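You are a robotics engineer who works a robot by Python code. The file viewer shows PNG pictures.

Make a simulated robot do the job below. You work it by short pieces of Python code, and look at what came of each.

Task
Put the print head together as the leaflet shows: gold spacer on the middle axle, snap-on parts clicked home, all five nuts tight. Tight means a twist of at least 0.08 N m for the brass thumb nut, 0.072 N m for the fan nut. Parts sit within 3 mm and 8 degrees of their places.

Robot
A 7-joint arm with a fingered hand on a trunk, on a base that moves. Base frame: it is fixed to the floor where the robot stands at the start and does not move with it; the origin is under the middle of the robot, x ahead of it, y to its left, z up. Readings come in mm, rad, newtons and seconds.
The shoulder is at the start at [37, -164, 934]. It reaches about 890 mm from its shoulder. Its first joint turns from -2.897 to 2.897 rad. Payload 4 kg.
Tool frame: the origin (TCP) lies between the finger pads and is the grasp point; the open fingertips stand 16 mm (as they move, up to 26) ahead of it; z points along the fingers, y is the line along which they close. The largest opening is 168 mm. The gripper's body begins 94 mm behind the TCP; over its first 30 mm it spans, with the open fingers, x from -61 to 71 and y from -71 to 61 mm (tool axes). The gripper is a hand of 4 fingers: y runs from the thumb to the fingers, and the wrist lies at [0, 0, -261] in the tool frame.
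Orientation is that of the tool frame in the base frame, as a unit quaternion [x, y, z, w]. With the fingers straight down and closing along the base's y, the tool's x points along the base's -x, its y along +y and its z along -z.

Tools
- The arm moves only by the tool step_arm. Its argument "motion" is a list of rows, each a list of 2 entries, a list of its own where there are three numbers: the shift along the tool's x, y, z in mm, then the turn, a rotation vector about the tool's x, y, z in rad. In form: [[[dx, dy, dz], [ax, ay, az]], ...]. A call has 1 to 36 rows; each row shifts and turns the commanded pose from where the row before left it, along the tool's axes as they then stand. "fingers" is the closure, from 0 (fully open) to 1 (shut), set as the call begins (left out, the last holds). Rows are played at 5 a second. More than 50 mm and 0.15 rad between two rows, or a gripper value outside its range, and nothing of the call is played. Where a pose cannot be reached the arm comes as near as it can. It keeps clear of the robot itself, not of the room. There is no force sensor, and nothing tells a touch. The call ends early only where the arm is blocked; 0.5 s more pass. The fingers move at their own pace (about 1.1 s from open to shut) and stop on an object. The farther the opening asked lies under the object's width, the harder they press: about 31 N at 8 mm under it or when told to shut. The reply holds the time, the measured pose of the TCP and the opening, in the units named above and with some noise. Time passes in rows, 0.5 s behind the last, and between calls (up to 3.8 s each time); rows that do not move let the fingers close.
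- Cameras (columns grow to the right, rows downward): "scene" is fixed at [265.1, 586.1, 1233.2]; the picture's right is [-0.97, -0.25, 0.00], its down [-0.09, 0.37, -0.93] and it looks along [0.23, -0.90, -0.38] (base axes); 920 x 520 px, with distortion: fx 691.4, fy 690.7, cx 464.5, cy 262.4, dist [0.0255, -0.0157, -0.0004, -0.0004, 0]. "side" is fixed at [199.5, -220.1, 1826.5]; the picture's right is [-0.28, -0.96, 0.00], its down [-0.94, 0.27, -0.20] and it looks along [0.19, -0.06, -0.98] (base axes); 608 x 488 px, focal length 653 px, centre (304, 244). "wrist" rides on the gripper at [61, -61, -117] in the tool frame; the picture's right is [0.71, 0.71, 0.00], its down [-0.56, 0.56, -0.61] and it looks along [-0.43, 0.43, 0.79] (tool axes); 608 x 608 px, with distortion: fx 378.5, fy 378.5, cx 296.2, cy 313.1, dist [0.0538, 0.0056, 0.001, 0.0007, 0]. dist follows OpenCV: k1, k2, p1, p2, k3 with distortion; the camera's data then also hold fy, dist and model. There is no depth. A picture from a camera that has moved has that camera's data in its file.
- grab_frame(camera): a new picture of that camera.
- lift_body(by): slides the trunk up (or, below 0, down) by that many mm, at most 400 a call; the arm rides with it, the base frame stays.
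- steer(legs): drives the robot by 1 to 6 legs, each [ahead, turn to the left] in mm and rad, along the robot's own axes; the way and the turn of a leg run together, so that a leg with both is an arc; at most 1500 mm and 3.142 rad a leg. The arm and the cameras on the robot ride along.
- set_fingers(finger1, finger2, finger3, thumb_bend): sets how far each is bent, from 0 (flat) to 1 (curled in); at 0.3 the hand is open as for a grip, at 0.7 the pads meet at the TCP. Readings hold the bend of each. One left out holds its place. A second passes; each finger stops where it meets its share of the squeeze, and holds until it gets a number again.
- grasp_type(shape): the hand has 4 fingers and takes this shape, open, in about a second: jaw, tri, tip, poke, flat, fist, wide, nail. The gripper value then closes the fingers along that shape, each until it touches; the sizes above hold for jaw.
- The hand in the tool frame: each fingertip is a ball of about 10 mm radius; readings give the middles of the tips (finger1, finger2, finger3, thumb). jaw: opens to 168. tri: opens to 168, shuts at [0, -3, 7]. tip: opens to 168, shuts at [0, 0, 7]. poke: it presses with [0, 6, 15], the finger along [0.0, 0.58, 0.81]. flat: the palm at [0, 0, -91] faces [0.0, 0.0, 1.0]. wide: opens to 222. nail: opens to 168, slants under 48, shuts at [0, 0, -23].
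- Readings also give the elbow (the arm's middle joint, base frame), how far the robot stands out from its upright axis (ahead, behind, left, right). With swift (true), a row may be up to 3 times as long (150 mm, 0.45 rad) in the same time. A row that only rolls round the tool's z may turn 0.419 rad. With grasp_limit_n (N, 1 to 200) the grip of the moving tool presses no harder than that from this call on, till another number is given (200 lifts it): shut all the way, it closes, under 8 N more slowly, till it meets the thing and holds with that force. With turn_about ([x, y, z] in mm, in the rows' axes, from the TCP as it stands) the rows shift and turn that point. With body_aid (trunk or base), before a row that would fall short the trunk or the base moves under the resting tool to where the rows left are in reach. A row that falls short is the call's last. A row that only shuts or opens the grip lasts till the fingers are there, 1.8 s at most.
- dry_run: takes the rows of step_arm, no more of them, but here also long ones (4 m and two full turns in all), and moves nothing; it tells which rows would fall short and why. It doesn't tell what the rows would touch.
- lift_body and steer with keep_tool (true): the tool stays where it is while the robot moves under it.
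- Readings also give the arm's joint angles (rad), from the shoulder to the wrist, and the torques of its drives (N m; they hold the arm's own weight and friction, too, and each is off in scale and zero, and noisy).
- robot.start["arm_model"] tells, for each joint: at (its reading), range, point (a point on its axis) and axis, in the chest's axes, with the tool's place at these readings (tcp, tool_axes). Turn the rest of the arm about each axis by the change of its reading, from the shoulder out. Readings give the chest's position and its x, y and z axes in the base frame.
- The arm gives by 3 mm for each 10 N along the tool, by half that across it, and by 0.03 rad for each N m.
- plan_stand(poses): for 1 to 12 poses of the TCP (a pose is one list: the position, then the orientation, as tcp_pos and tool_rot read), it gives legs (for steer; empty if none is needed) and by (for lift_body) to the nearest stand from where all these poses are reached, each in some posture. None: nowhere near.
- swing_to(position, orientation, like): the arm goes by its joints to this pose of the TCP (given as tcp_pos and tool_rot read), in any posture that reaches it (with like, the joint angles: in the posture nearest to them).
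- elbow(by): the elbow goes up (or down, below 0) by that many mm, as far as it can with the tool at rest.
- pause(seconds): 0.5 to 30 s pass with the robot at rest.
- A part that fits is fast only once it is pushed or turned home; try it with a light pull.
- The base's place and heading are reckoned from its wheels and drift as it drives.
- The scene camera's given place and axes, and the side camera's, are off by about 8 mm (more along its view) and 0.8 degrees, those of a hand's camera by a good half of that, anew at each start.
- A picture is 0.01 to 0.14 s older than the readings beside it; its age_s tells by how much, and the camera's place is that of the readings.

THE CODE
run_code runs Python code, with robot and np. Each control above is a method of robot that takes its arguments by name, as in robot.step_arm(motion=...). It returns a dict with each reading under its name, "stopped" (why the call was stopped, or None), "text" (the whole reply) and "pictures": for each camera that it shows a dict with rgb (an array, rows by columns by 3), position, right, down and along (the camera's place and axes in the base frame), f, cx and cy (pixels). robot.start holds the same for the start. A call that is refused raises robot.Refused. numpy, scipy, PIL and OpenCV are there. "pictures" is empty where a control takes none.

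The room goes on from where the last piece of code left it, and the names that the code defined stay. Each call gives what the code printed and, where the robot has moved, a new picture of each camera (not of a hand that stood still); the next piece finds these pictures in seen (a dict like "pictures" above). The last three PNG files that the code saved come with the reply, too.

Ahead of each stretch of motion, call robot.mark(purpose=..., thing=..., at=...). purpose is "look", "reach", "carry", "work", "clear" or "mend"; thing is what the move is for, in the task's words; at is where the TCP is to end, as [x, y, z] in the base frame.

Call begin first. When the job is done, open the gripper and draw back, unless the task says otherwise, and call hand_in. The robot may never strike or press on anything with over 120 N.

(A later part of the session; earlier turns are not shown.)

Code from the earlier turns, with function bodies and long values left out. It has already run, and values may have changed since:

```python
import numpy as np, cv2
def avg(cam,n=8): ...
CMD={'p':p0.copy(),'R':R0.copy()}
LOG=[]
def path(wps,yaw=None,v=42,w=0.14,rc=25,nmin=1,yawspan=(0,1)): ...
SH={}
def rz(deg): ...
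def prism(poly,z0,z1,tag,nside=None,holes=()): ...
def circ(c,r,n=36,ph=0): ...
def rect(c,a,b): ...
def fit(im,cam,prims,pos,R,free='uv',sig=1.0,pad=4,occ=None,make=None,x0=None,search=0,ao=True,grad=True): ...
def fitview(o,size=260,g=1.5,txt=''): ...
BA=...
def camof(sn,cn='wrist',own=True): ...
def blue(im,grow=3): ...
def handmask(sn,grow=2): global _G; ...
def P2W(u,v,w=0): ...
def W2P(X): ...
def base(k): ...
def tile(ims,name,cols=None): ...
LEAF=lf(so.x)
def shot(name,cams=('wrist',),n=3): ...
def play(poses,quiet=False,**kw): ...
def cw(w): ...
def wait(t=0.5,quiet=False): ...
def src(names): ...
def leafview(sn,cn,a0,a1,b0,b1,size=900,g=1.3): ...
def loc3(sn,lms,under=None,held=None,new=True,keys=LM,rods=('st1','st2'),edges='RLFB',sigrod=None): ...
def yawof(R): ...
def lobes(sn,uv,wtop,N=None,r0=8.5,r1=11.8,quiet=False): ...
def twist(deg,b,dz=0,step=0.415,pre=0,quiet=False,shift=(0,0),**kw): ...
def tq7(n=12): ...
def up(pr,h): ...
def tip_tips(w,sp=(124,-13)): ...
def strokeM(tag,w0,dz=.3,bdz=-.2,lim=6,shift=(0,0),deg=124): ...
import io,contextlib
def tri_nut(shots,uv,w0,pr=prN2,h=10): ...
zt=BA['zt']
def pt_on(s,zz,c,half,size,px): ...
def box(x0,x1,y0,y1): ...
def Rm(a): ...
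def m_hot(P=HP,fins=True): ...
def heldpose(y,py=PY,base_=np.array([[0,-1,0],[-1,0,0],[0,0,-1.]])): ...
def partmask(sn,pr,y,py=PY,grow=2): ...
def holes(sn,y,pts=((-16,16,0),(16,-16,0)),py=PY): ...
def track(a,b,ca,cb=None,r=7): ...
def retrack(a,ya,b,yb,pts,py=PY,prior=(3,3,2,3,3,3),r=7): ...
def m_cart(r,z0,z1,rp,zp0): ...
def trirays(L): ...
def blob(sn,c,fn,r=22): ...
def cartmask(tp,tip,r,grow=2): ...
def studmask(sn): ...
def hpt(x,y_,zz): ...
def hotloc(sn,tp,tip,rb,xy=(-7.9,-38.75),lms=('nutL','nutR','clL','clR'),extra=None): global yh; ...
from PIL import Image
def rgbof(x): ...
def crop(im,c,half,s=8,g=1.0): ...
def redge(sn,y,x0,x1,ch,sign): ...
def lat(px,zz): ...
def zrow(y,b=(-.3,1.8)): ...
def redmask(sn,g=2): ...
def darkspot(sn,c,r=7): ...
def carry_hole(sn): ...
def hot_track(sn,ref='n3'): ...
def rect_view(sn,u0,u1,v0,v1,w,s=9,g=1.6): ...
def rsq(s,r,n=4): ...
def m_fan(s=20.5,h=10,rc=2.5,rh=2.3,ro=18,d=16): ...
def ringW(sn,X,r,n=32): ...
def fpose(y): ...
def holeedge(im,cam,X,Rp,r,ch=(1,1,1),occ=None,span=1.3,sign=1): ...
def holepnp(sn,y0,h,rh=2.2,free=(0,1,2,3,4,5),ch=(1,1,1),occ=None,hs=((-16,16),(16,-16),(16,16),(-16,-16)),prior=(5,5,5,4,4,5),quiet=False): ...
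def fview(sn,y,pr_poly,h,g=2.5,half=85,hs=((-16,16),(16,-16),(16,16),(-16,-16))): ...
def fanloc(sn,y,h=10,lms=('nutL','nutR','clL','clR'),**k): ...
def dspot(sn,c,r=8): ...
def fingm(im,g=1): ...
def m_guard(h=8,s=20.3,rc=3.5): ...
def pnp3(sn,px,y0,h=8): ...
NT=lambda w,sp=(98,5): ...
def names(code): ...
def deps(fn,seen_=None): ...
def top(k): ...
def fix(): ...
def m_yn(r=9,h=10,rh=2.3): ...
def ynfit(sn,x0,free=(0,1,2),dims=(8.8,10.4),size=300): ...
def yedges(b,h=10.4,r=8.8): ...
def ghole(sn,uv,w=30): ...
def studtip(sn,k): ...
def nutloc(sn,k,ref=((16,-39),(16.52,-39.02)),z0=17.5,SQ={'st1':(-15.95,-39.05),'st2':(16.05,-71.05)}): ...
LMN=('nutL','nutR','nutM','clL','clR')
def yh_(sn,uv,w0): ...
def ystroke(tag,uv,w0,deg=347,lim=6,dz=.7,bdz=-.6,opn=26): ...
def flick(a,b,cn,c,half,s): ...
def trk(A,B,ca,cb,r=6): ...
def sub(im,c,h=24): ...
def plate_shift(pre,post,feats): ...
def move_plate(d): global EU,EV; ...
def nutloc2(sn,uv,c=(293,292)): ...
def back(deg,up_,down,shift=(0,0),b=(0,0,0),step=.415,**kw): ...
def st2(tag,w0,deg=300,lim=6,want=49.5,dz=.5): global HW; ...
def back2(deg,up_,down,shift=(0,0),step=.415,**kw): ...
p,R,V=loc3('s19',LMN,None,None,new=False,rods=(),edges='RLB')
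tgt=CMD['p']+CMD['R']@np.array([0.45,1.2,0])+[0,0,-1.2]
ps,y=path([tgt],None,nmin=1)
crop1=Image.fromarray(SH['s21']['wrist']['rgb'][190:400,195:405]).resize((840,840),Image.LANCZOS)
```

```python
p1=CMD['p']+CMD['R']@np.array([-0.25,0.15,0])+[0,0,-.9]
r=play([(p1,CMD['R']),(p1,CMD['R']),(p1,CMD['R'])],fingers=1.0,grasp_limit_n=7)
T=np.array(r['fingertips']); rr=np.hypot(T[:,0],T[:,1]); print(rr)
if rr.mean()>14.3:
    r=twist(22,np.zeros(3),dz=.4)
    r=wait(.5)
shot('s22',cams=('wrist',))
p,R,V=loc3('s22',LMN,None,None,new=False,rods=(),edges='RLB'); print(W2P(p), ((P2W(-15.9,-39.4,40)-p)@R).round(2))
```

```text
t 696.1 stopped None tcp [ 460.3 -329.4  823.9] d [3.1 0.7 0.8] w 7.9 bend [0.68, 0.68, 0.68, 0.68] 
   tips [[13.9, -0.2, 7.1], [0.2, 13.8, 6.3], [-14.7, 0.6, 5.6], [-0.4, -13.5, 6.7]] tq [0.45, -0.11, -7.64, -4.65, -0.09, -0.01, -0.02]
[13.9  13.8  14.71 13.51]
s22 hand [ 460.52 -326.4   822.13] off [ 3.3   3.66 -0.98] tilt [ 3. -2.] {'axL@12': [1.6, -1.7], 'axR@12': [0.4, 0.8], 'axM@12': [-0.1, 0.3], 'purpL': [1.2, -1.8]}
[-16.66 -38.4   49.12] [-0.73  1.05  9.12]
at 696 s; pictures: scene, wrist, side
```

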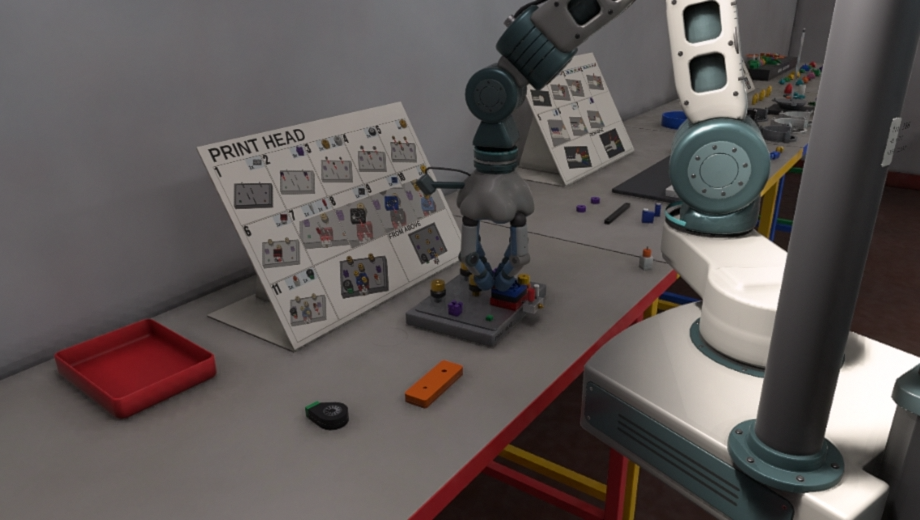

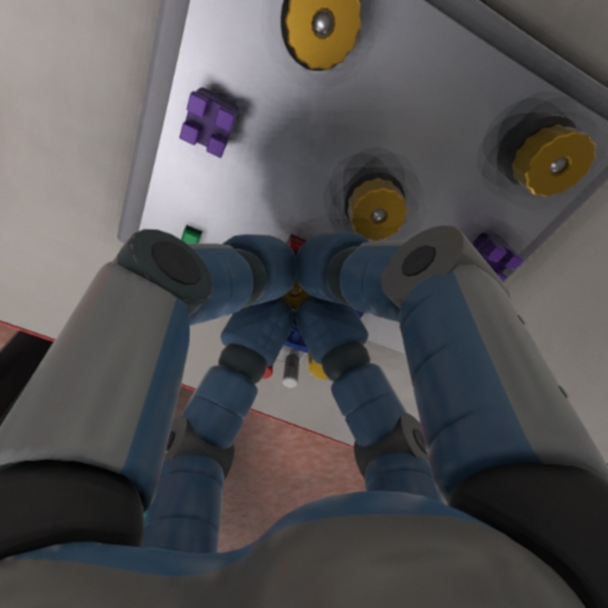

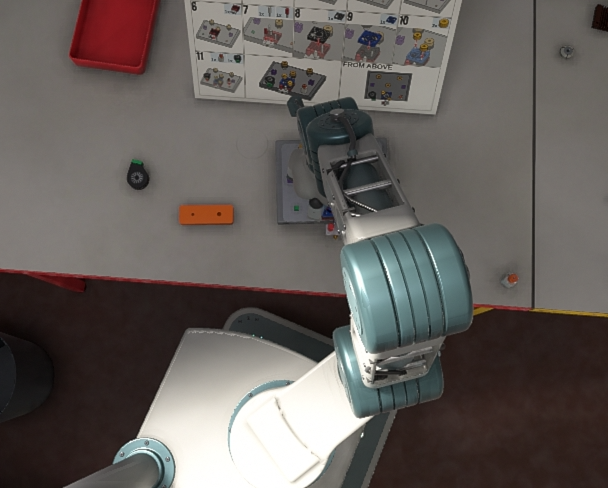

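```python
print([k for k in SH if k[0] in 'rs'])
for k in [k for k in SH if k[0] in 'rs']:
    l=SH[k]['log']; T=np.array(l['r']['fingertips']); print(k,l['r']['time_s'],l['r']['grip_width'],np.hypot(T[:,0],T[:,1]).mean().round(1),W2P(l['cmd'][0]).round(1), round(yawof(l['cmd'][1])))
g=robot.grab_frame(camera='wrist'); print(g.get('time_s'),g.get('grip_width'),g.get('fingertips'))
```

```text
['start', 'r1', 'r2', 'r3', 'r4', 'r5', 'r6', 'r7', 'r8', 'r9', 'r10', 'r11', 'r12', 'r13', 'r14', 'r15', 'r16', 's1', 's2', 's3', 's4', 's5', 's6', 's7', 's8', 's9', 's10', 's11', 's12', 's13', 's14', 's15', 's16', 's17', 's18', 's19', 's20', 's21', 's22']
start 0.0 168.1 92.8 [ 159.  -286.8  280.5] 0
r1 564.4 29.6 24.5 [161.   77.7   4.5] 25
r2 565.4 29.6 24.3 [160.6  78.2  -7.1] 25
r3 568.3 13.3 15.8 [158.9  74.3  15.2] 25
r4 570.6 13.3 15.8 [-15.6 -35.8  63.3] 65
r5 571.4 13.4 15.8 [-16.2 -36.1  61.5] 65
r6 572.9 13.3 15.8 [-16.2 -36.5  56.9] 65
r7 574.0 13.2 15.9 [-16.2 -36.7  52.9] 65
r8 578.8 13.9 15.5 [-16.3 -36.6  50.9] 78
r9 583.3 26.7 22.6 [-16.2 -36.7  51.6] 65
r10 592.2 25.8 22.4 [-16.2 -36.7  51.5] 65
r11 601.4 26.8 22.1 [-16.2 -36.7  51.4] 65
r12 610.4 25.0 22.7 [-16.2 -36.7  51.1] 65
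r13 614.0 9.4 12.4 [-16.3 -36.6  50.2] 78
r14 618.0 30.2 24.6 [-13.2 -38.4  60.3] 65
r15 619.1 27.3 21.9 [-13.3 -39.   51.7] 65
r16 622.6 11.7 14.2 [-13.7 -40.3  50.9] -50
s1 626.4 31.7 23.9 [287.7  35.8   4.5] 5
s2 627.7 31.5 23.7 [287.6  34.9  -8.1] 5
s3 630.7 16.6 16.3 [284.4  34.1  14.2] 5
s4 633.3 16.6 16.3 [ 17.5 -71.8  63.6] 59
s5 633.9 16.6 16.3 [ 19.1 -72.1  61.6] 59
s6 635.7 16.5 16.3 [ 18.8 -72.2  53.2] 59
s7 639.2 16.5 16.0 [ 19.5 -72.6  51.7] 89
s8 643.7 24.1 21.1 [ 19.3 -71.9  52.4] 29
s9 652.6 24.8 20.9 [ 19.5 -72.4  52.6] 29
s10 661.4 22.8 21.4 [ 19.2 -72.9  52.6] 29
s11 670.3 24.3 21.7 [ 19.5 -73.   52.1] 29
s12 675.9 13.6 15.5 [ 20.1 -72.7  50.5] 104
s13 677.3 13.6 15.5 [ 20.  -72.7  50.5] 89
s14 679.7 23.5 21.2 [ 19.9 -72.3  51.3] -151
s15 681.7 13.5 15.2 [ 20.1 -72.4  50.8] 179
s16 683.5 13.9 15.4 [ 19.8 -72.6  50.9] 104
s17 687.3 12.7 15.2 [ 19.7 -72.2  50.2] 92
s18 689.7 26.2 22.8 [-13.8 -39.6  52. ] 128
s19 692.7 13.1 10.7 [-13.6 -40.4  49.7] 101
s20 694.1 25.7 23.0 [-13.6 -40.4  52.2] 146
s21 694.6 25.7 23.0 [-12.3 -40.4  51. ] 146
s22 696.1 7.9 14.0 [-12.3 -40.6  50.1] 146
None None None
at 696 s; pictures: none, as the robot has not moved
```

```python
ims=[]
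for k in ['s3','s13','s17','r16','s19','s22']:
    im=SH[k]['wrist']['rgb'][215:375,215:375].astype(float)/255
    I=Image.fromarray((255*np.clip(im*1.8,0,1)**.8).astype(np.uint8)).resize((480,480),Image.LANCZOS); ImageDraw.Draw(I).text((5,5),k,fill=(255,255,0)); ims.append(I)
tile(ims,'c.png',3)
import io,contextlib
for k in ['s13','s15','s16','s17','r16','s22']:
    with contextlib.redirect_stdout(io.StringIO()):
        p,R,V=loc3(k,LMN,None,None,new=False,rods=(),edges='RLB')
    print(k,W2P(p).round(2))
```

```text
Traceback (most recent call last):
  File "code379", line 4, in <module>
    I=Image.fromarray((255*np.clip(im*1.8,0,1)**.8).astype(np.uint8)).resize((480,480),Image.LANCZOS); ImageDraw.Draw(I).text((5,5),k,fill=(255,255,0)); ims.append(I)
                                                                                                       ^^^^^^^^^
NameError: name 'ImageDraw' is not defined
at 696 s; pictures: none, as the robot has not moved
```

```python
from PIL import ImageDraw
ims=[]
for k in ['s3','s13','s17','r16','s19','s22']:
    im=SH[k]['wrist']['rgb'][215:375,215:375].astype(float)/255
    I=Image.fromarray((255*np.clip(im*1.8,0,1)**.8).astype(np.uint8)).resize((480,480),Image.LANCZOS); ImageDraw.Draw(I).text((5,5),k,fill=(255,255,0)); ims.append(I)
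tile(ims,'c.png',3)
import io,contextlib
for k in ['s13','s15','s16','s17','r16','s22']:
    with contextlib.redirect_stdout(io.StringIO()):
        p,R,V=loc3(k,LMN,None,None,new=False,rods=(),edges='RLB')
    print(k,W2P(p).round(2))
```

```text
Traceback (most recent call last):
  File "code380", line 6, in <module>
    tile(ims,'c.png',3)
    ~~~~^^^^^^^^^^^^^^^
  File "code46", line 5, in tile
    row=ims[k:k+cols]; h=max(i.shape[0] for i in row); rows.append(np.hstack([np.pad(i,((0,h-i.shape[0]),(0,0),(0,0))) for i in row]))
                         ~~~^^^^^^^^^^^^^^^^^^^^^^^^^
  File "code46", line 5, in <genexpr>
    row=ims[k:k+cols]; h=max(i.shape[0] for i in row); rows.append(np.hstack([np.pad(i,((0,h-i.shape[0]),(0,0),(0,0))) for i in row]))
                             ^^^^^^^
AttributeError: 'Image' object has no attribute 'shape'. Did you mean: 'save'?
at 696 s; pictures: none, as the robot has not moved
```

```python
tile([np.array(i) for i in ims],'c.png',3)
import io,contextlib
for k in ['s13','s15','s16','s17','r16','s22']:
    with contextlib.redirect_stdout(io.StringIO()):
        p,R,V=loc3(k,LMN,None,None,new=False,rods=(),edges='RLB')
    print(k,W2P(p).round(2))
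```

```text
s13 [ 16.63 -70.47  49.21]
s15 [ 16.11 -70.95  49.01]
s16 [ 16.1  -70.55  50.74]
s17 [ 16.37 -70.07  49.07]
r16 [-15.57 -38.44  49.63]
s22 [-16.65 -38.4   49.13]
at 696 s; pictures: c.png
```

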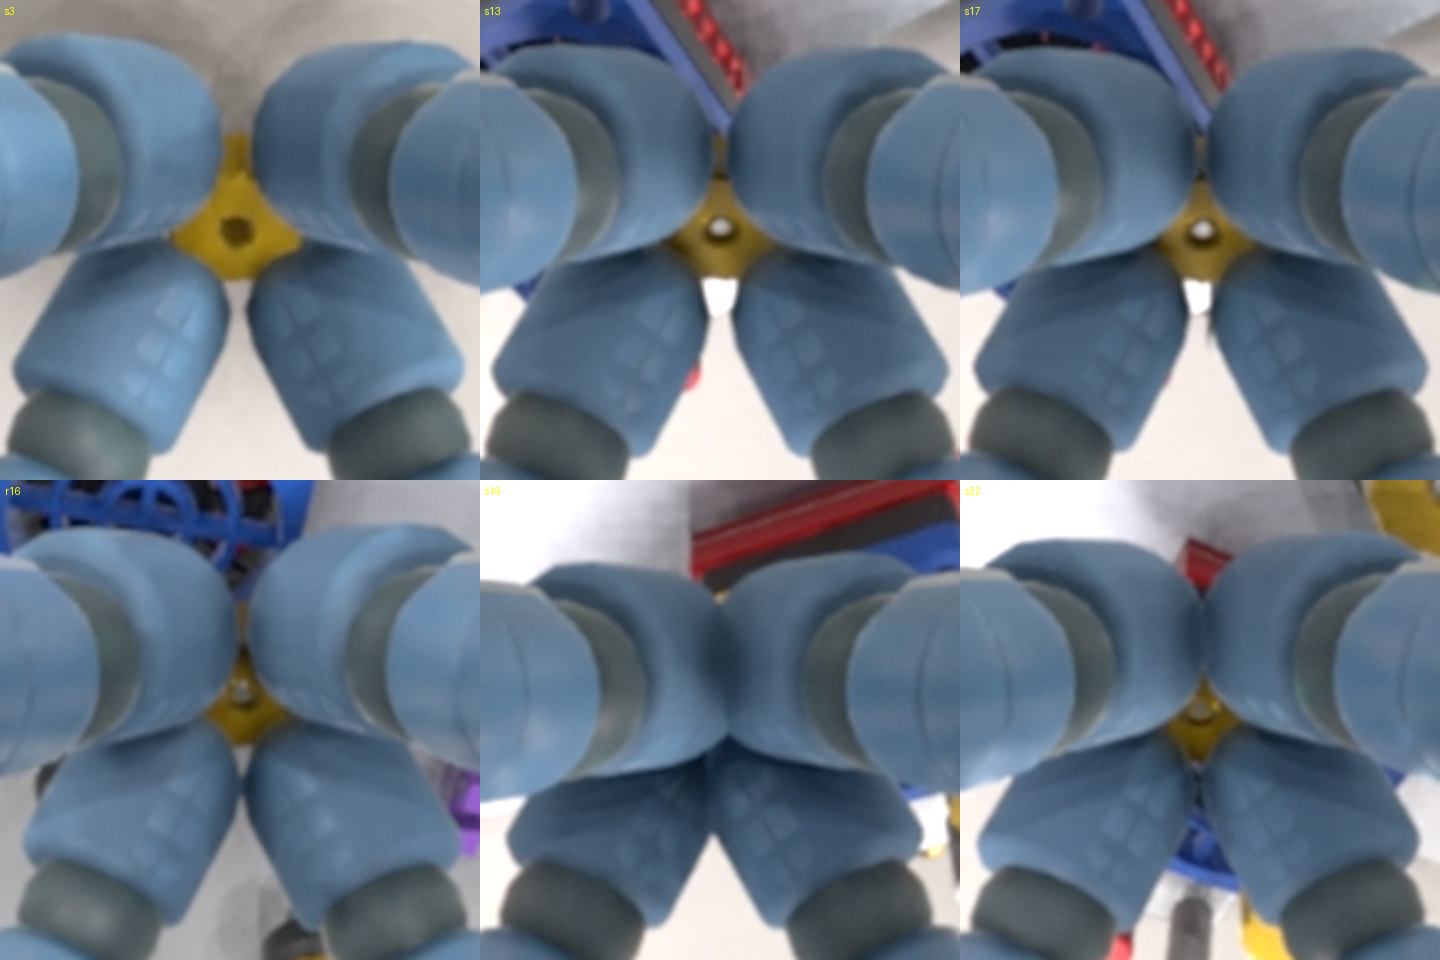

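```python
r=twist(20,np.zeros(3),dz=.7)
r=wait(.5)
shot('s23',cams=('wrist',))
p,R,V=loc3('s23',LMN,None,None,new=False,rods=(),edges='RLB'); print(W2P(p), ((P2W(-15.9,-39.4,40)-p)@R).round(2))
```

```text
t 696.8 yaw -234 q7 2.478 d [3.1 0.8 1.9] w 7.6 tq7 0.17
t 697.3 stopped None tcp [ 460.2 -329.4  824.3] d [3.  0.7 1.9] w 9.0 bend [0.68, 0.68, 0.68, 0.68] 
   tips [[12.7, -0.7, 5.8], [0.2, 13.8, 6.3], [-14.7, 0.6, 5.6], [-0.3, -13.0, 6.3]] tq [1.39, 0.43, -6.72, -3.32, 0.34, 0.52, 0.19]
s23 hand [ 460.6  -326.68  822.36] off [ 3.37  3.39 -0.04] tilt [ 7. -2.] {'axL@12': [0.6, -0.9], 'axR@12': [0.6, 1.4], 'axM@12': [-0.5, 0.3], 'purpL': [0.4, -1.4], 'purpR': [-0.3, 0.8]}
[-16.41 -38.25  49.36] [-0.63  1.16  9.35]
at 697 s; pictures: scene, wrist, side
```

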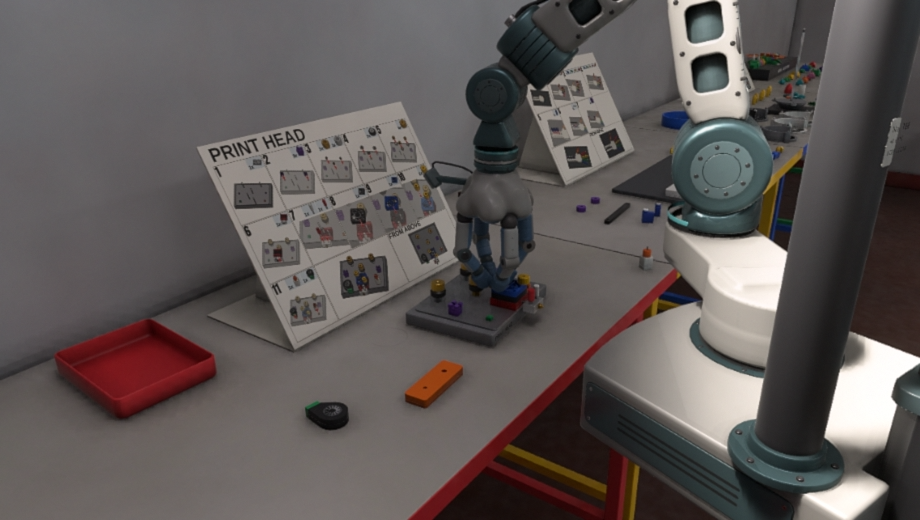

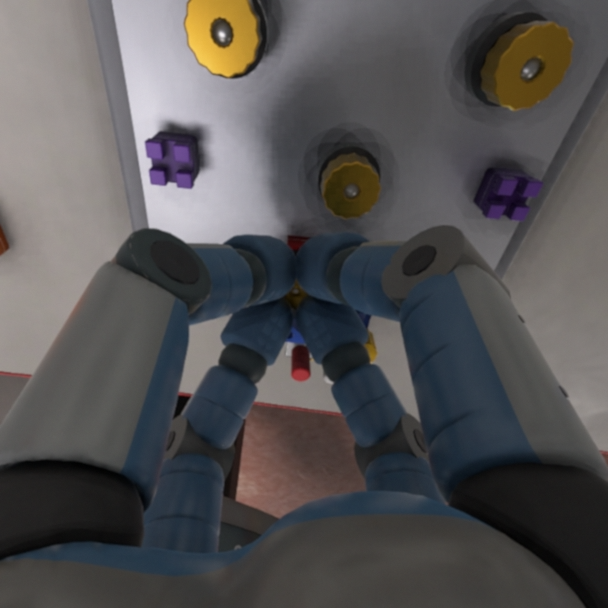

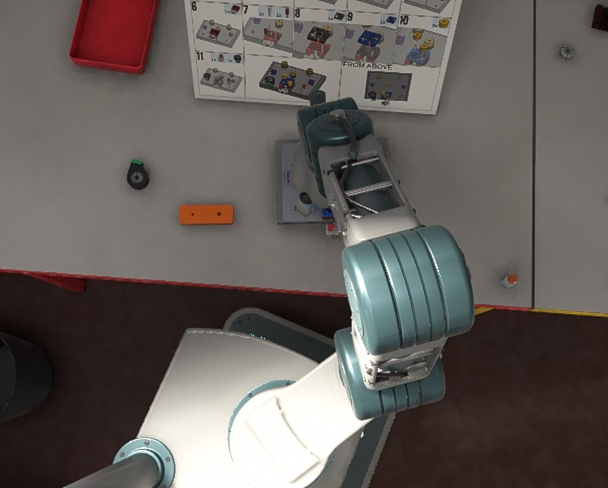

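```python
def leafvis(sn,a0,a1,b0,b1):
    cam=camof(sn); e=LEAF[1]-LEAF[0]; u=LEAF[3]-LEAF[0]
    X=np.array([LEAF[0]+a*e+b*u for a in (a0,a1) for b in (b0,b1)]); Xc=(X-cam.t)@cam.R
    if (Xc[:,2]<30).any(): return None
    q=cam.proj(X)
    if (q<0).any() or (q>607).any() or (np.abs(Xc[:,:2]/Xc[:,2:])>.95).any(): return None
    return cv2.contourArea(cv2.convexHull(q.astype(np.float32)))
for nm,bx in [('11',(0,.2,0,.3)),('fin',(.2,.6,0,.3)),('above',(.6,1,0,.3))]:
    res=[]
    for k in SH:
        if 'wrist' in SH[k]:
            try: a=leafvis(k,*bx)
            except Exception as e: continue
            if a: res.append((int(a),k))
    print(nm,sorted(res)[::-1][:12])
```

```text
11 [(35131, 'p1'), (28590, 'p3'), (21381, 'k1'), (20362, 'k3'), (19654, 'k5'), (16234, 'c6'), (14181, 'm2'), (14144, 'j23'), (13904, 'n2'), (12029, 'f12'), (12013, 'f11'), (11938, 'b6')]
fin [(37443, 'd2'), (36545, 'd1'), (35485, 'g16'), (35102, 'j23'), (35005, 'g17'), (31131, 'g15'), (31022, 'm2'), (30289, 'g14'), (29533, 'g13'), (29205, 'g12'), (28020, 'p4'), (28008, 'r16')]
above [(41535, 'h8'), (34966, 'j24'), (31982, 'j22g'), (31521, 'j21g'), (25640, 'b1'), (25584, 'b2'), (25159, 'n8'), (24639, 'n7'), (24105, 'n6'), (24009, 'n5'), (23708, 'n4'), (23473, 'n3')]
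at 697 s; pictures: none, as the robot has not moved
```

```python
tile([leafview('p1','wrist',0,.22,0,.32,700),leafview('k1','wrist',0,.22,0,.32,700)],'a.png',2)
tile([leafview('d2','wrist',.2,.6,0,.3,800),leafview('j23','wrist',.2,.6,0,.3,800),leafview('h8','wrist',.6,1,0,.3,800),leafview('j24','wrist',.6,1,0,.3,800)],'b.png',2)
```

```text
at 697 s; pictures: a.png, b.png
```

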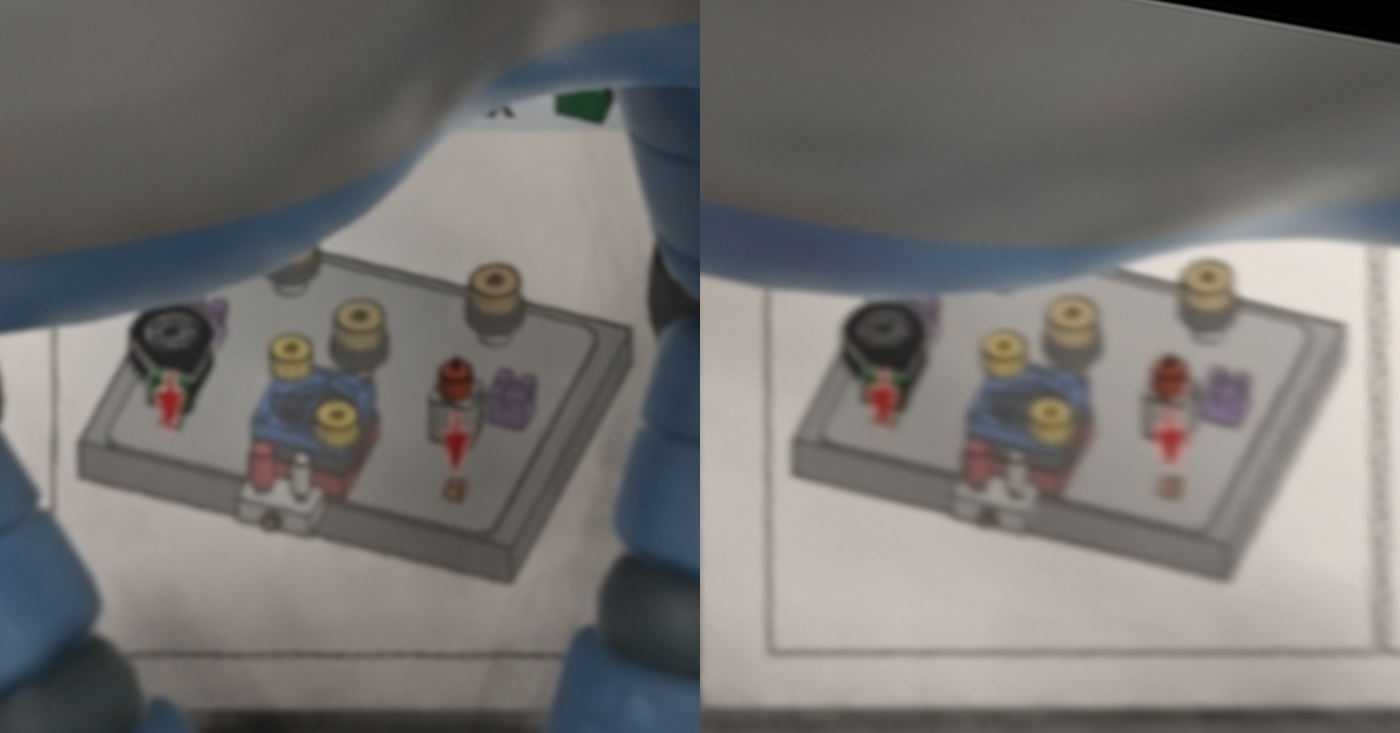

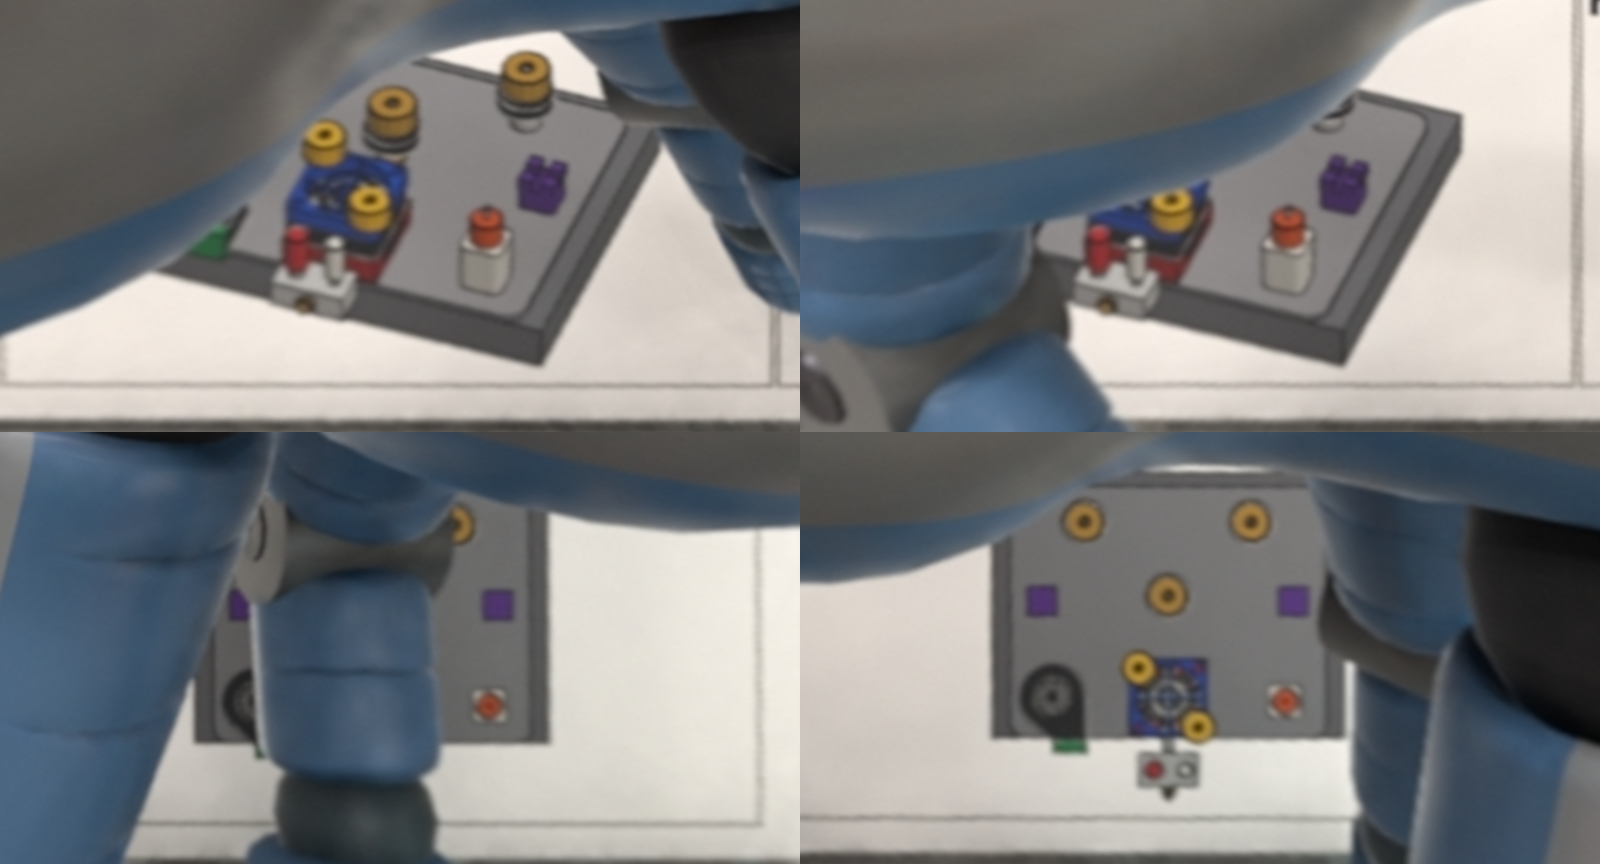

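```python
tile([leafview('j24','wrist',.68,.89,0.03,.29,1000)],'a.png',1)
def views_of(X,n=8,rad=30):
    res=[]
    for k in SH:
        if 'wrist' not in SH[k]: continue
        try: c=camof(k)
        except Exception: continue
        Xc=(X-c.t)@c.R
        if Xc[2]<30 or (np.abs(Xc[:2]/Xc[2])>.85).any(): continue
        q=c.proj(X[None])[0]
        if (q<15).any() or (q>592).any(): continue
        m=handmask(SH[k]['wrist']) if False else None
        res.append((round(float(np.linalg.norm(Xc))),k,q.round()))
    return sorted(res,key=lambda t:t[0])
VB=views_of(np.array([592,-36,zt+10])); VP=views_of(np.array([244,-580,zt+20]))
print([(a,b) for a,b,c in VB[:30]]); print([(a,b) for a,b,c in VP[:30]])
def thumbs(V,n,half=45,s=3.3,g=1.6):
    out=[]
    for d,k,q in V[:n]:
        im=SH[k]['wrist']; f=im['f32'] if 'f32' in im else im['rgb'].astype(np.float32)
        h=half*250/d; T=crop(f,q,h,300/(2*h)+1e-6,g)[:300,:300]; T=np.ascontiguousarray(np.pad(T,((0,300-T.shape[0]),(0,300-T.shape[1]),(0,0)))); cv2.putText(T,k,(4,16),0,.6,(255,255,0),2); out.append(T)
    return out
tile(thumbs(VB,20,half=60),'b.png',5); tile(thumbs(VP,15,half=55),'c.png',5)
```

```text
[(187, 'c10'), (188, 'c9'), (190, 'c8'), (194, 'c7'), (199, 'c11'), (207, 'c6'), (207, 'i2'), (214, 'i1'), (218, 'i3'), (218, 'n1'), (219, 'c4'), (220, 'c3'), (226, 'c2'), (228, 'c5'), (233, 'c13'), (233, 'd0'), (234, 'c12'), (238, 'n2'), (253, 'm1'), (258, 'g10'), (261, 'g9'), (266, 'g11'), (270, 'm2'), (321, 'e1'), (321, 'e2'), (347, 'c1'), (362, 'b9'), (362, 'b10'), (363, 'b8'), (365, 'b7')]
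[(116, 'h2'), (131, 'h1'), (136, 'h3'), (325, 'd8'), (325, 'd9'), (327, 'd7'), (331, 'd10'), (342, 'd6'), (409, 's14'), (413, 's15'), (428, 'start'), (437, 'h21'), (438, 's22'), (439, 's21'), (440, 's20'), (452, 'r13'), (531, 'j4'), (542, 'j1')]
at 697 s; pictures: a.png, b.png, c.png
```

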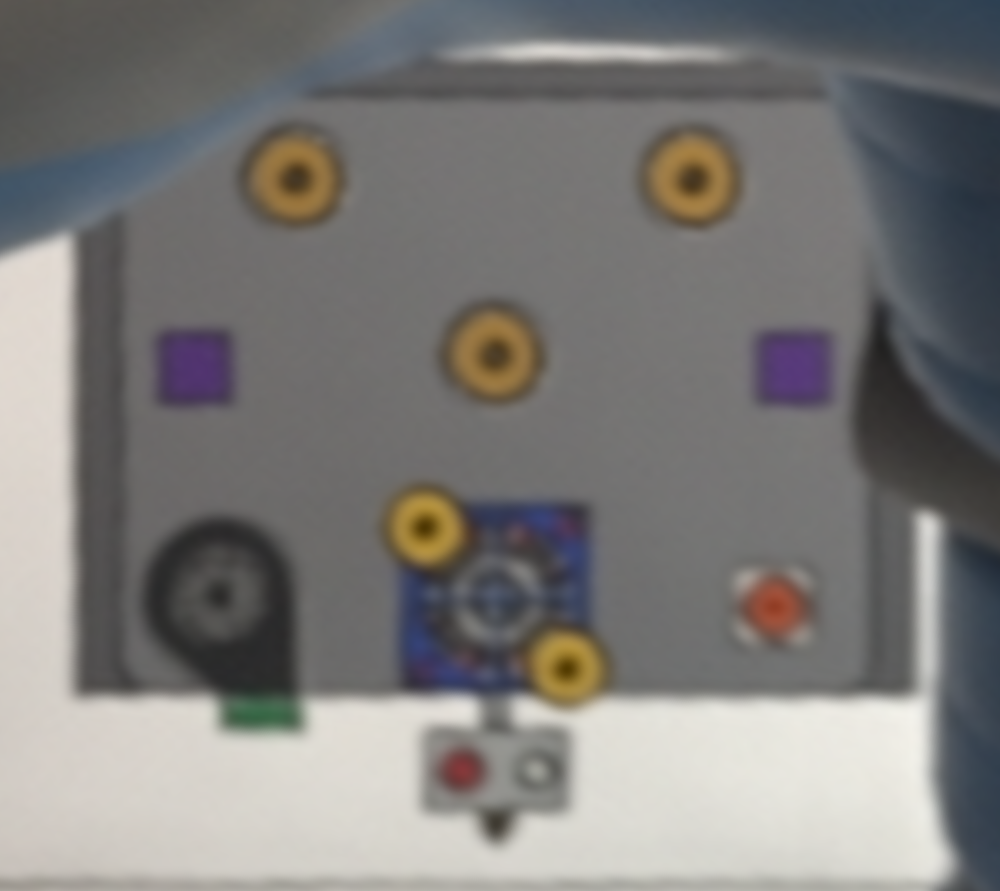

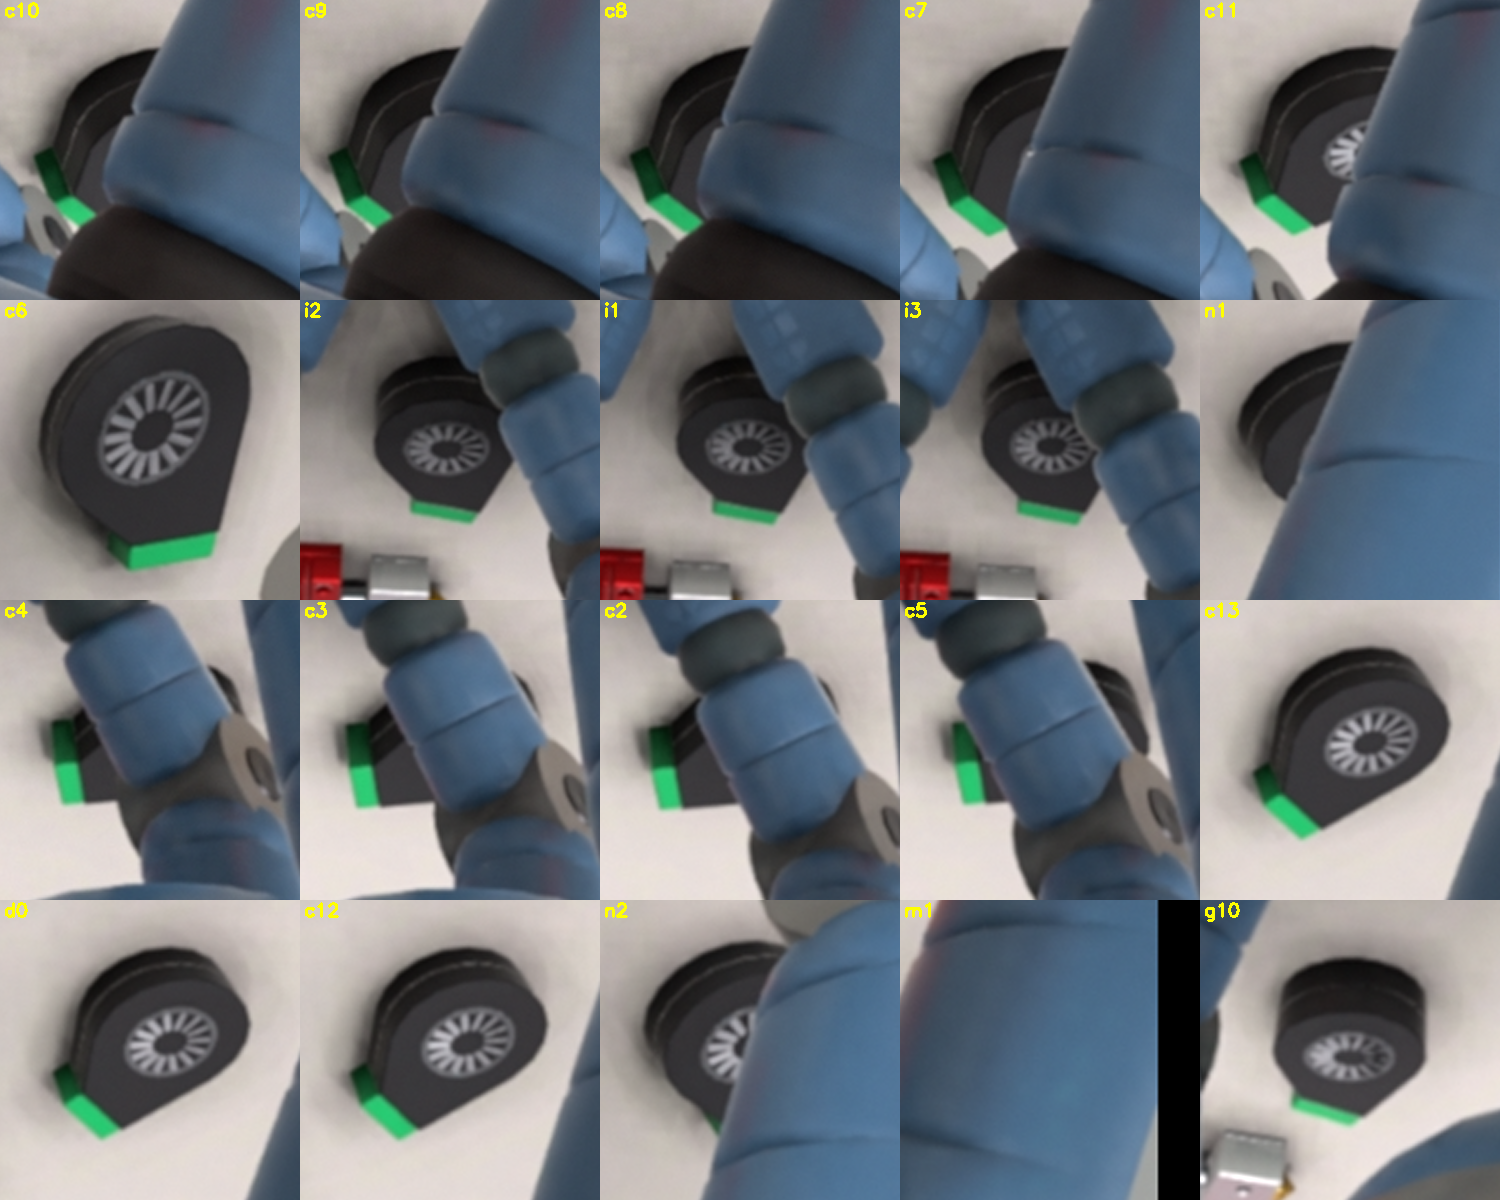

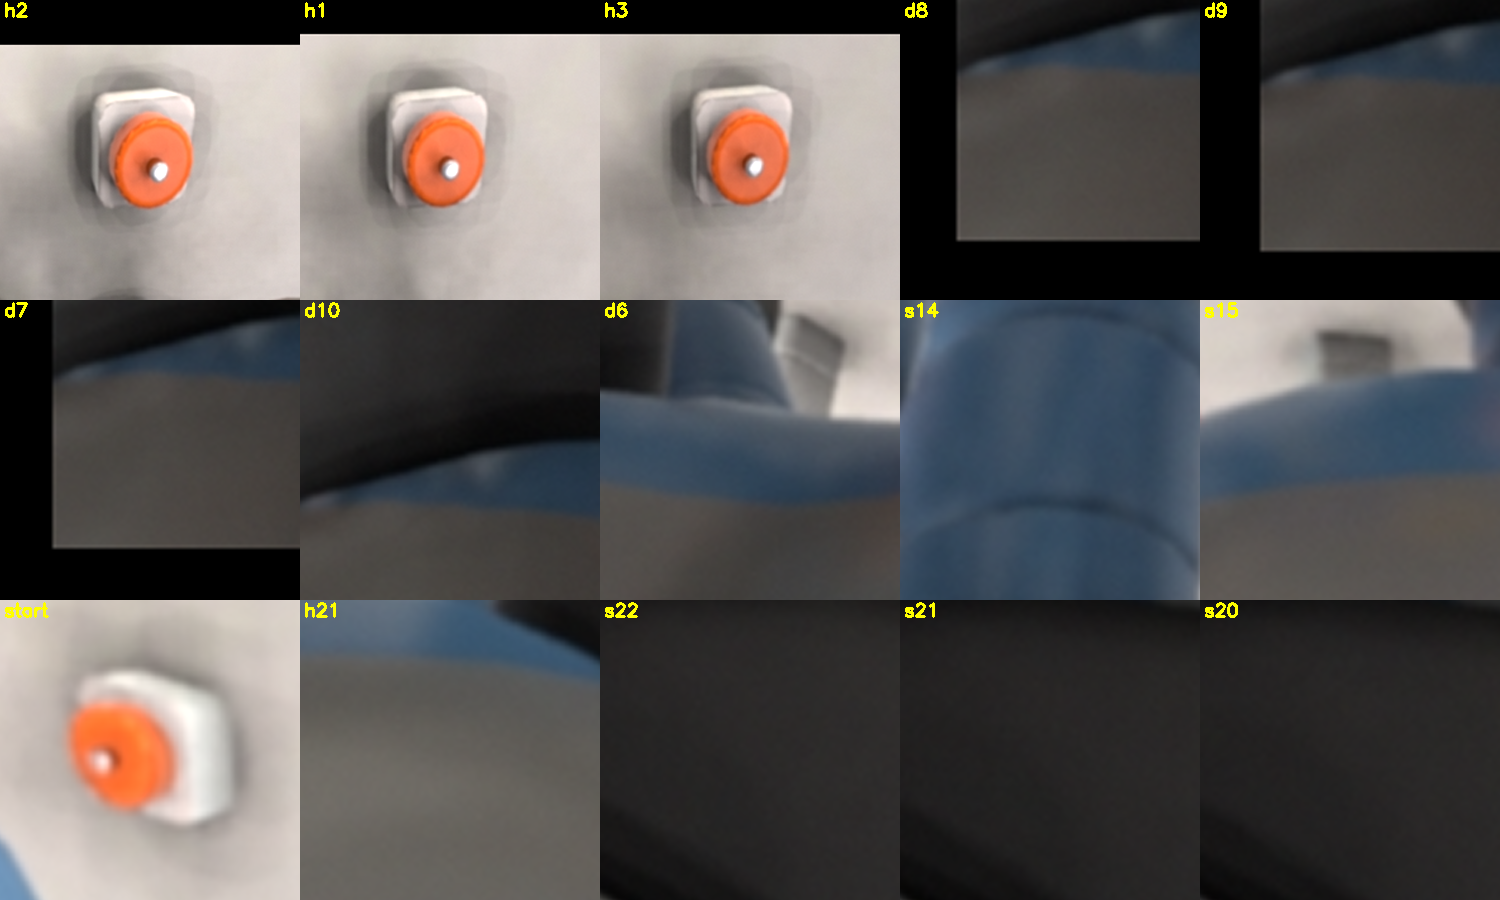

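```python
print(rect((0,0),1,2)); print(prism(rect((0,0),1,2),0,1,'a'))
D={k:(d,q) for d,k,q in VB}
tile([crop(SH[k]['wrist']['f32'],D[k][1],62*207/D[k][0],500/(2*62*207/D[k][0])+1e-4,2.2)[:500,:500] for k in ['c6','c12','g10','i1','c11','c13']],'a.png',3)
D2={k:(d,q) for d,k,q in VP}
sc=seen['scene']; cs=camof('start','scene')
ims=[crop(SH[k]['wrist']['f32'],D2[k][1],60,4.2,1.1)[:500,:500] for k in ['h1','h2']]
S_=avg('scene',6); q=cs.proj(np.array([[244,-580,zt+15]]))[0]; ims.append(crop(S_['f32'],q,25,10,1.5)[:500,:500])
tile(ims,'b.png',3); print(base('probe'), BA['h'].get('probe'))
```

```text
[[-1. -2.]
 [ 1. -2.]
 [ 1.  2.]
 [-1.  2.]]
{'poly': array([[-1., -2.],
       [ 1., -2.],
       [ 1.,  2.],
       [-1.,  2.]]), 'z0': 0, 'z1': 1, 'tag': 'a', 'nside': None, 'holes': ()}
[ 243.5  -580.04  748.47] None
at 697 s; pictures: a.png, b.png
```

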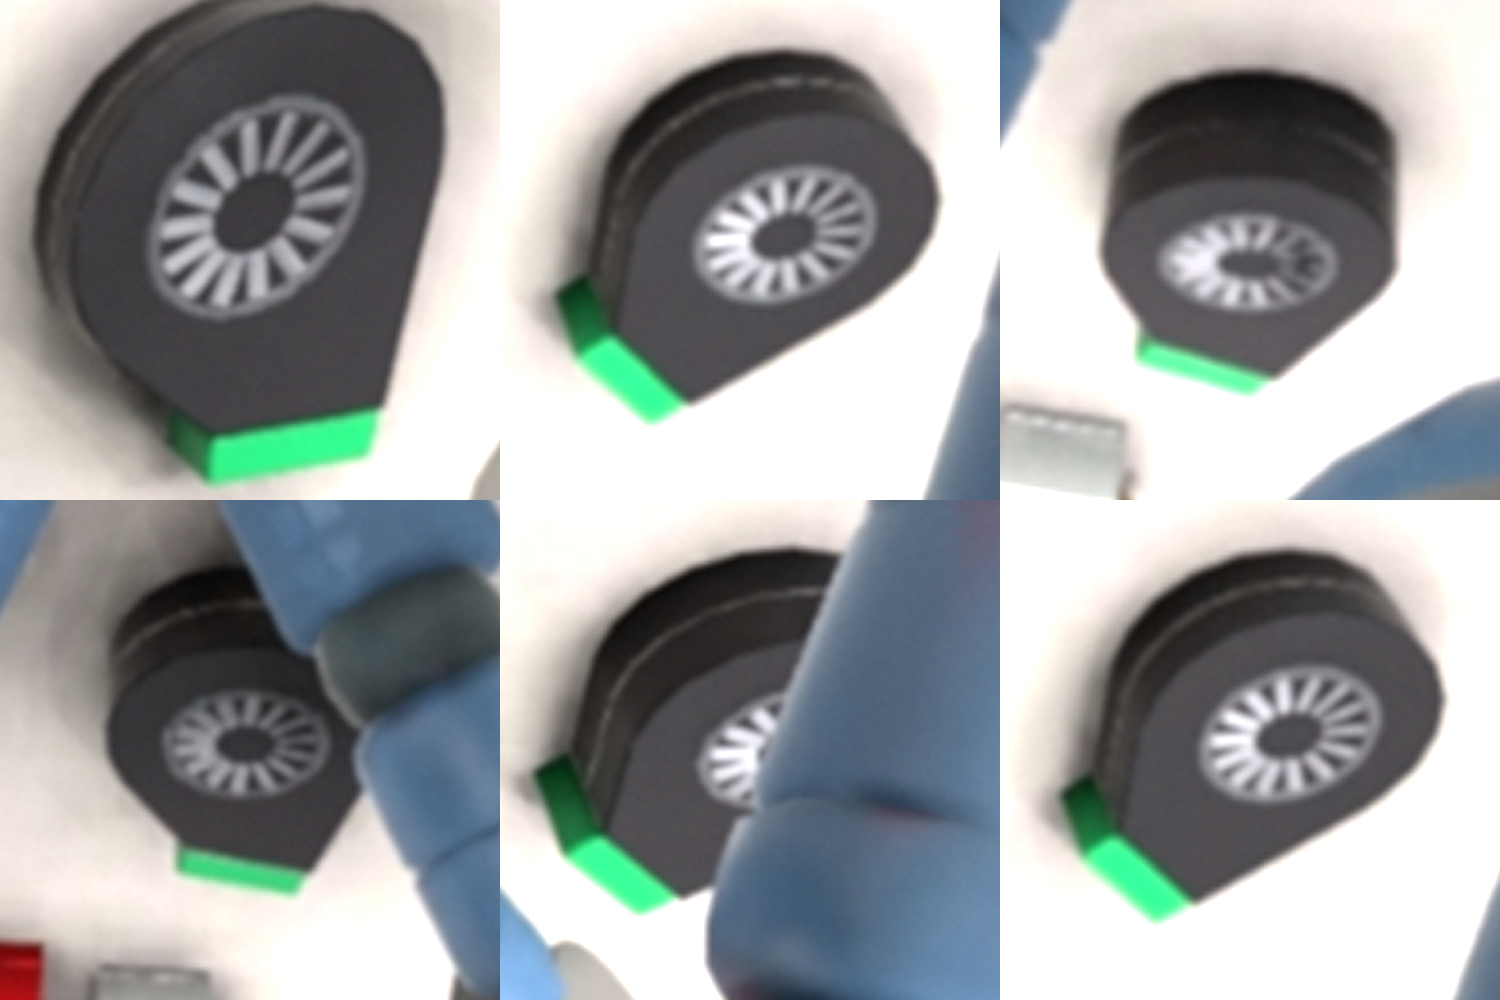

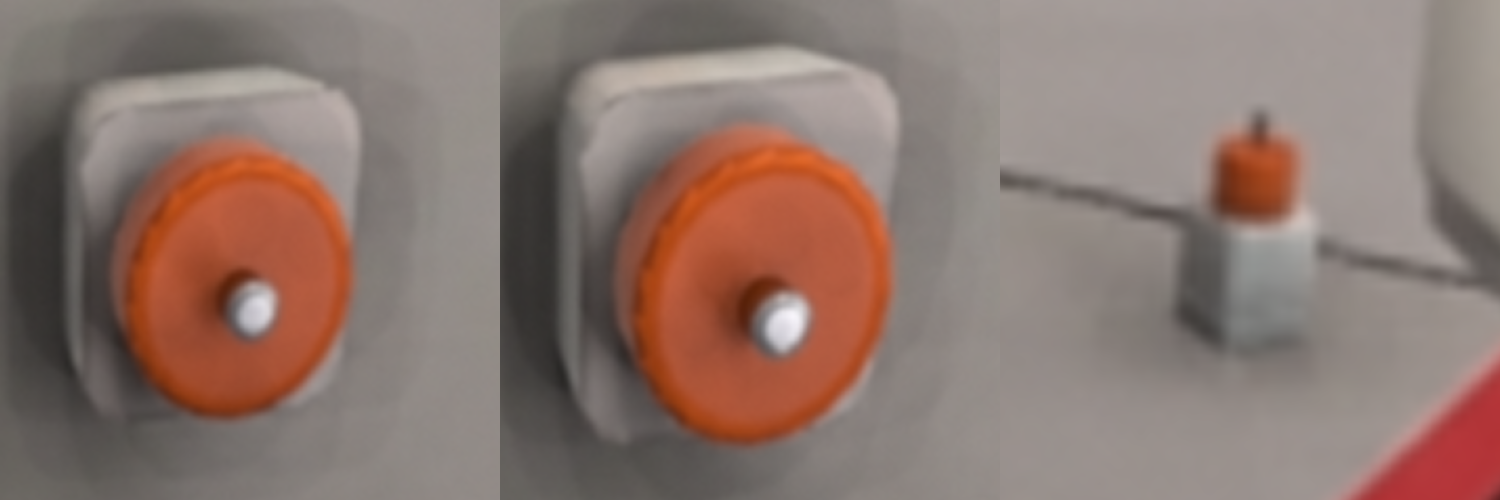

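```python
def px_(k,t): d,q=D[k]; h=62*207/d; s=500/(2*h); return q+(np.array(t,float)-250)/s
def tri_(obs):
    A=np.zeros((3,3)); b=np.zeros(3)
    for k,uv in obs:
        c=camof(k); d=c.ray(np.array(uv,float)); d=d/np.linalg.norm(d); M=np.eye(3)-np.outer(d,d); A+=M; b+=M@c.t
    X=np.linalg.solve(A,b); return X,[np.round(camof(k).proj(X[None])[0]-uv,1).tolist() for k,uv in obs]
PT={'hub':[('c6',(258,210)),('c12',(286,234)),('g10',(248,263)),('i1',(246,243))],
'bl':[('c6',(215,435)),('c12',(107,334)),('g10',(148,341)),('i1',(186,350))],
'br':[('c6',(383,407)),('c12',(186,405)),('g10',(272,380)),('i1',(307,373))],
'fr':[('c6',(372,456)),('c12',(152,424)),('g10',(252,395)),('i1',(296,395))],
'fl':[('c6',(210,483)),('c12',(78,358)),('g10',(136,359)),('i1',(178,373))]}
TR={}
for nm,o in PT.items():
    X,res=tri_([(k,px_(k,t)) for k,t in o]); TR[nm]=X; print(nm,(X-[0,0,zt]).round(1),res)
eu=TR['br']-TR['bl']+TR['fr']-TR['fl']; eu[2]=0; eu/=np.linalg.norm(eu); angB=np.degrees(np.arctan2(eu[1],eu[0])); print('u axis angle',angB)
for nm in TR: print(nm,((TR[nm]-TR['hub'])@rz(angB)).round(1))
```

```text
hub [585.9 -35.5  14.6] [[-1.6, 0.4], [0.7, 1.1], [0.6, -1.1], [-0.3, 0.7]]
bl [606.8 -48.   13.7] [[-1.9, 1.4], [1.2, 0.8], [1.0, -0.9], [-0.5, 0.2]]
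br [615.6 -32.6  13.8] [[-1.6, 0.8], [1.0, 0.9], [0.4, -1.1], [-0.2, 0.5]]
fr [620.5 -35.1  13.5] [[-1.2, 0.2], [0.6, 1.1], [0.5, -0.9], [-0.5, 0.3]]
fl [611.7 -50.   13.6] [[-0.9, 0.3], [0.5, 0.8], [0.4, -0.7], [-0.3, 0.2]]
u axis angle 59.78715578077394
hub [0. 0. 0.]
bl [ -0.2 -24.4  -0.9]
br [ 17.5 -24.3  -0.8]
fr [ 17.8 -29.7  -1. ]
fl [  0.5 -29.6  -0.9]
at 697 s; pictures: none, as the robot has not moved
```

```python
from scipy.spatial import ConvexHull
def blowerM(R_=17.,H=14.,x0=0.,x1=17.6,y0=-24.3,y1=-29.7,zo0=.5,zo1=13.6,rg=10.,dx0=0.,dx1=0.,n=24):
    P=np.vstack([circ((0,0),R_,n),[[x0+dx0,y0],[x1+dx1,y0]]]); P=P[ConvexHull(P).vertices]
    return [prism(P,0,H,'body'),prism(np.array([[x0,y1],[x1,y1],[x1,y0],[x0,y0]]),zo0,zo1,'out'),prism(circ((0,0),rg,30),H,H+.3,'grill',nside=1),prism(circ((0,0),3.8,20),H+.3,H+.4,'hub',nside=1)]
ims=[];RES=[]
for k in ['c6','c12','g10','d0']:
    im=SH[k]['wrist']; cam=camof(k)
    mk=lambda x:(blowerM(x[3],x[4],x[5],x[6],x[7],x[8],.5,x[4]-.4,x[9]),[x[0],x[1],zt],rz(x[2]))
    xs=[585.9,-35.5,59.8,17,14,0,17.6,-24.3,-29.7,10.]
    o=fit(im,cam,*mk(xs),make=mk,x0=(xs,[.15,.15,.5,.15,.15,.2,.2,.2,.2,.2]),ao=False,occ=blue(im,2),pad=3); print(k,np.round(o['x'],2),'rms %.1f'%o['rms']); ims.append(fitview(o,380,2,k)); RES.append(o['x'])
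tile(ims,'a.png',4)
```

```text
c6 [586.35 -35.19  60.19  17.97  13.42  -2.48  17.54 -24.13 -29.69  10.33] rms 7.5
c12 [585.8  -36.12  60.84  17.56  13.91  -1.91  16.71 -24.16 -29.61  10.11] rms 7.4
g10 [587.43 -35.83  59.62  17.77  14.15   0.28  17.48 -23.48 -29.72   9.66] rms 5.0
d0 [585.88 -36.    60.57  17.67  13.66  -1.6   17.07 -24.38 -29.67  10.24] rms 7.4
at 697 s; pictures: a.png
```

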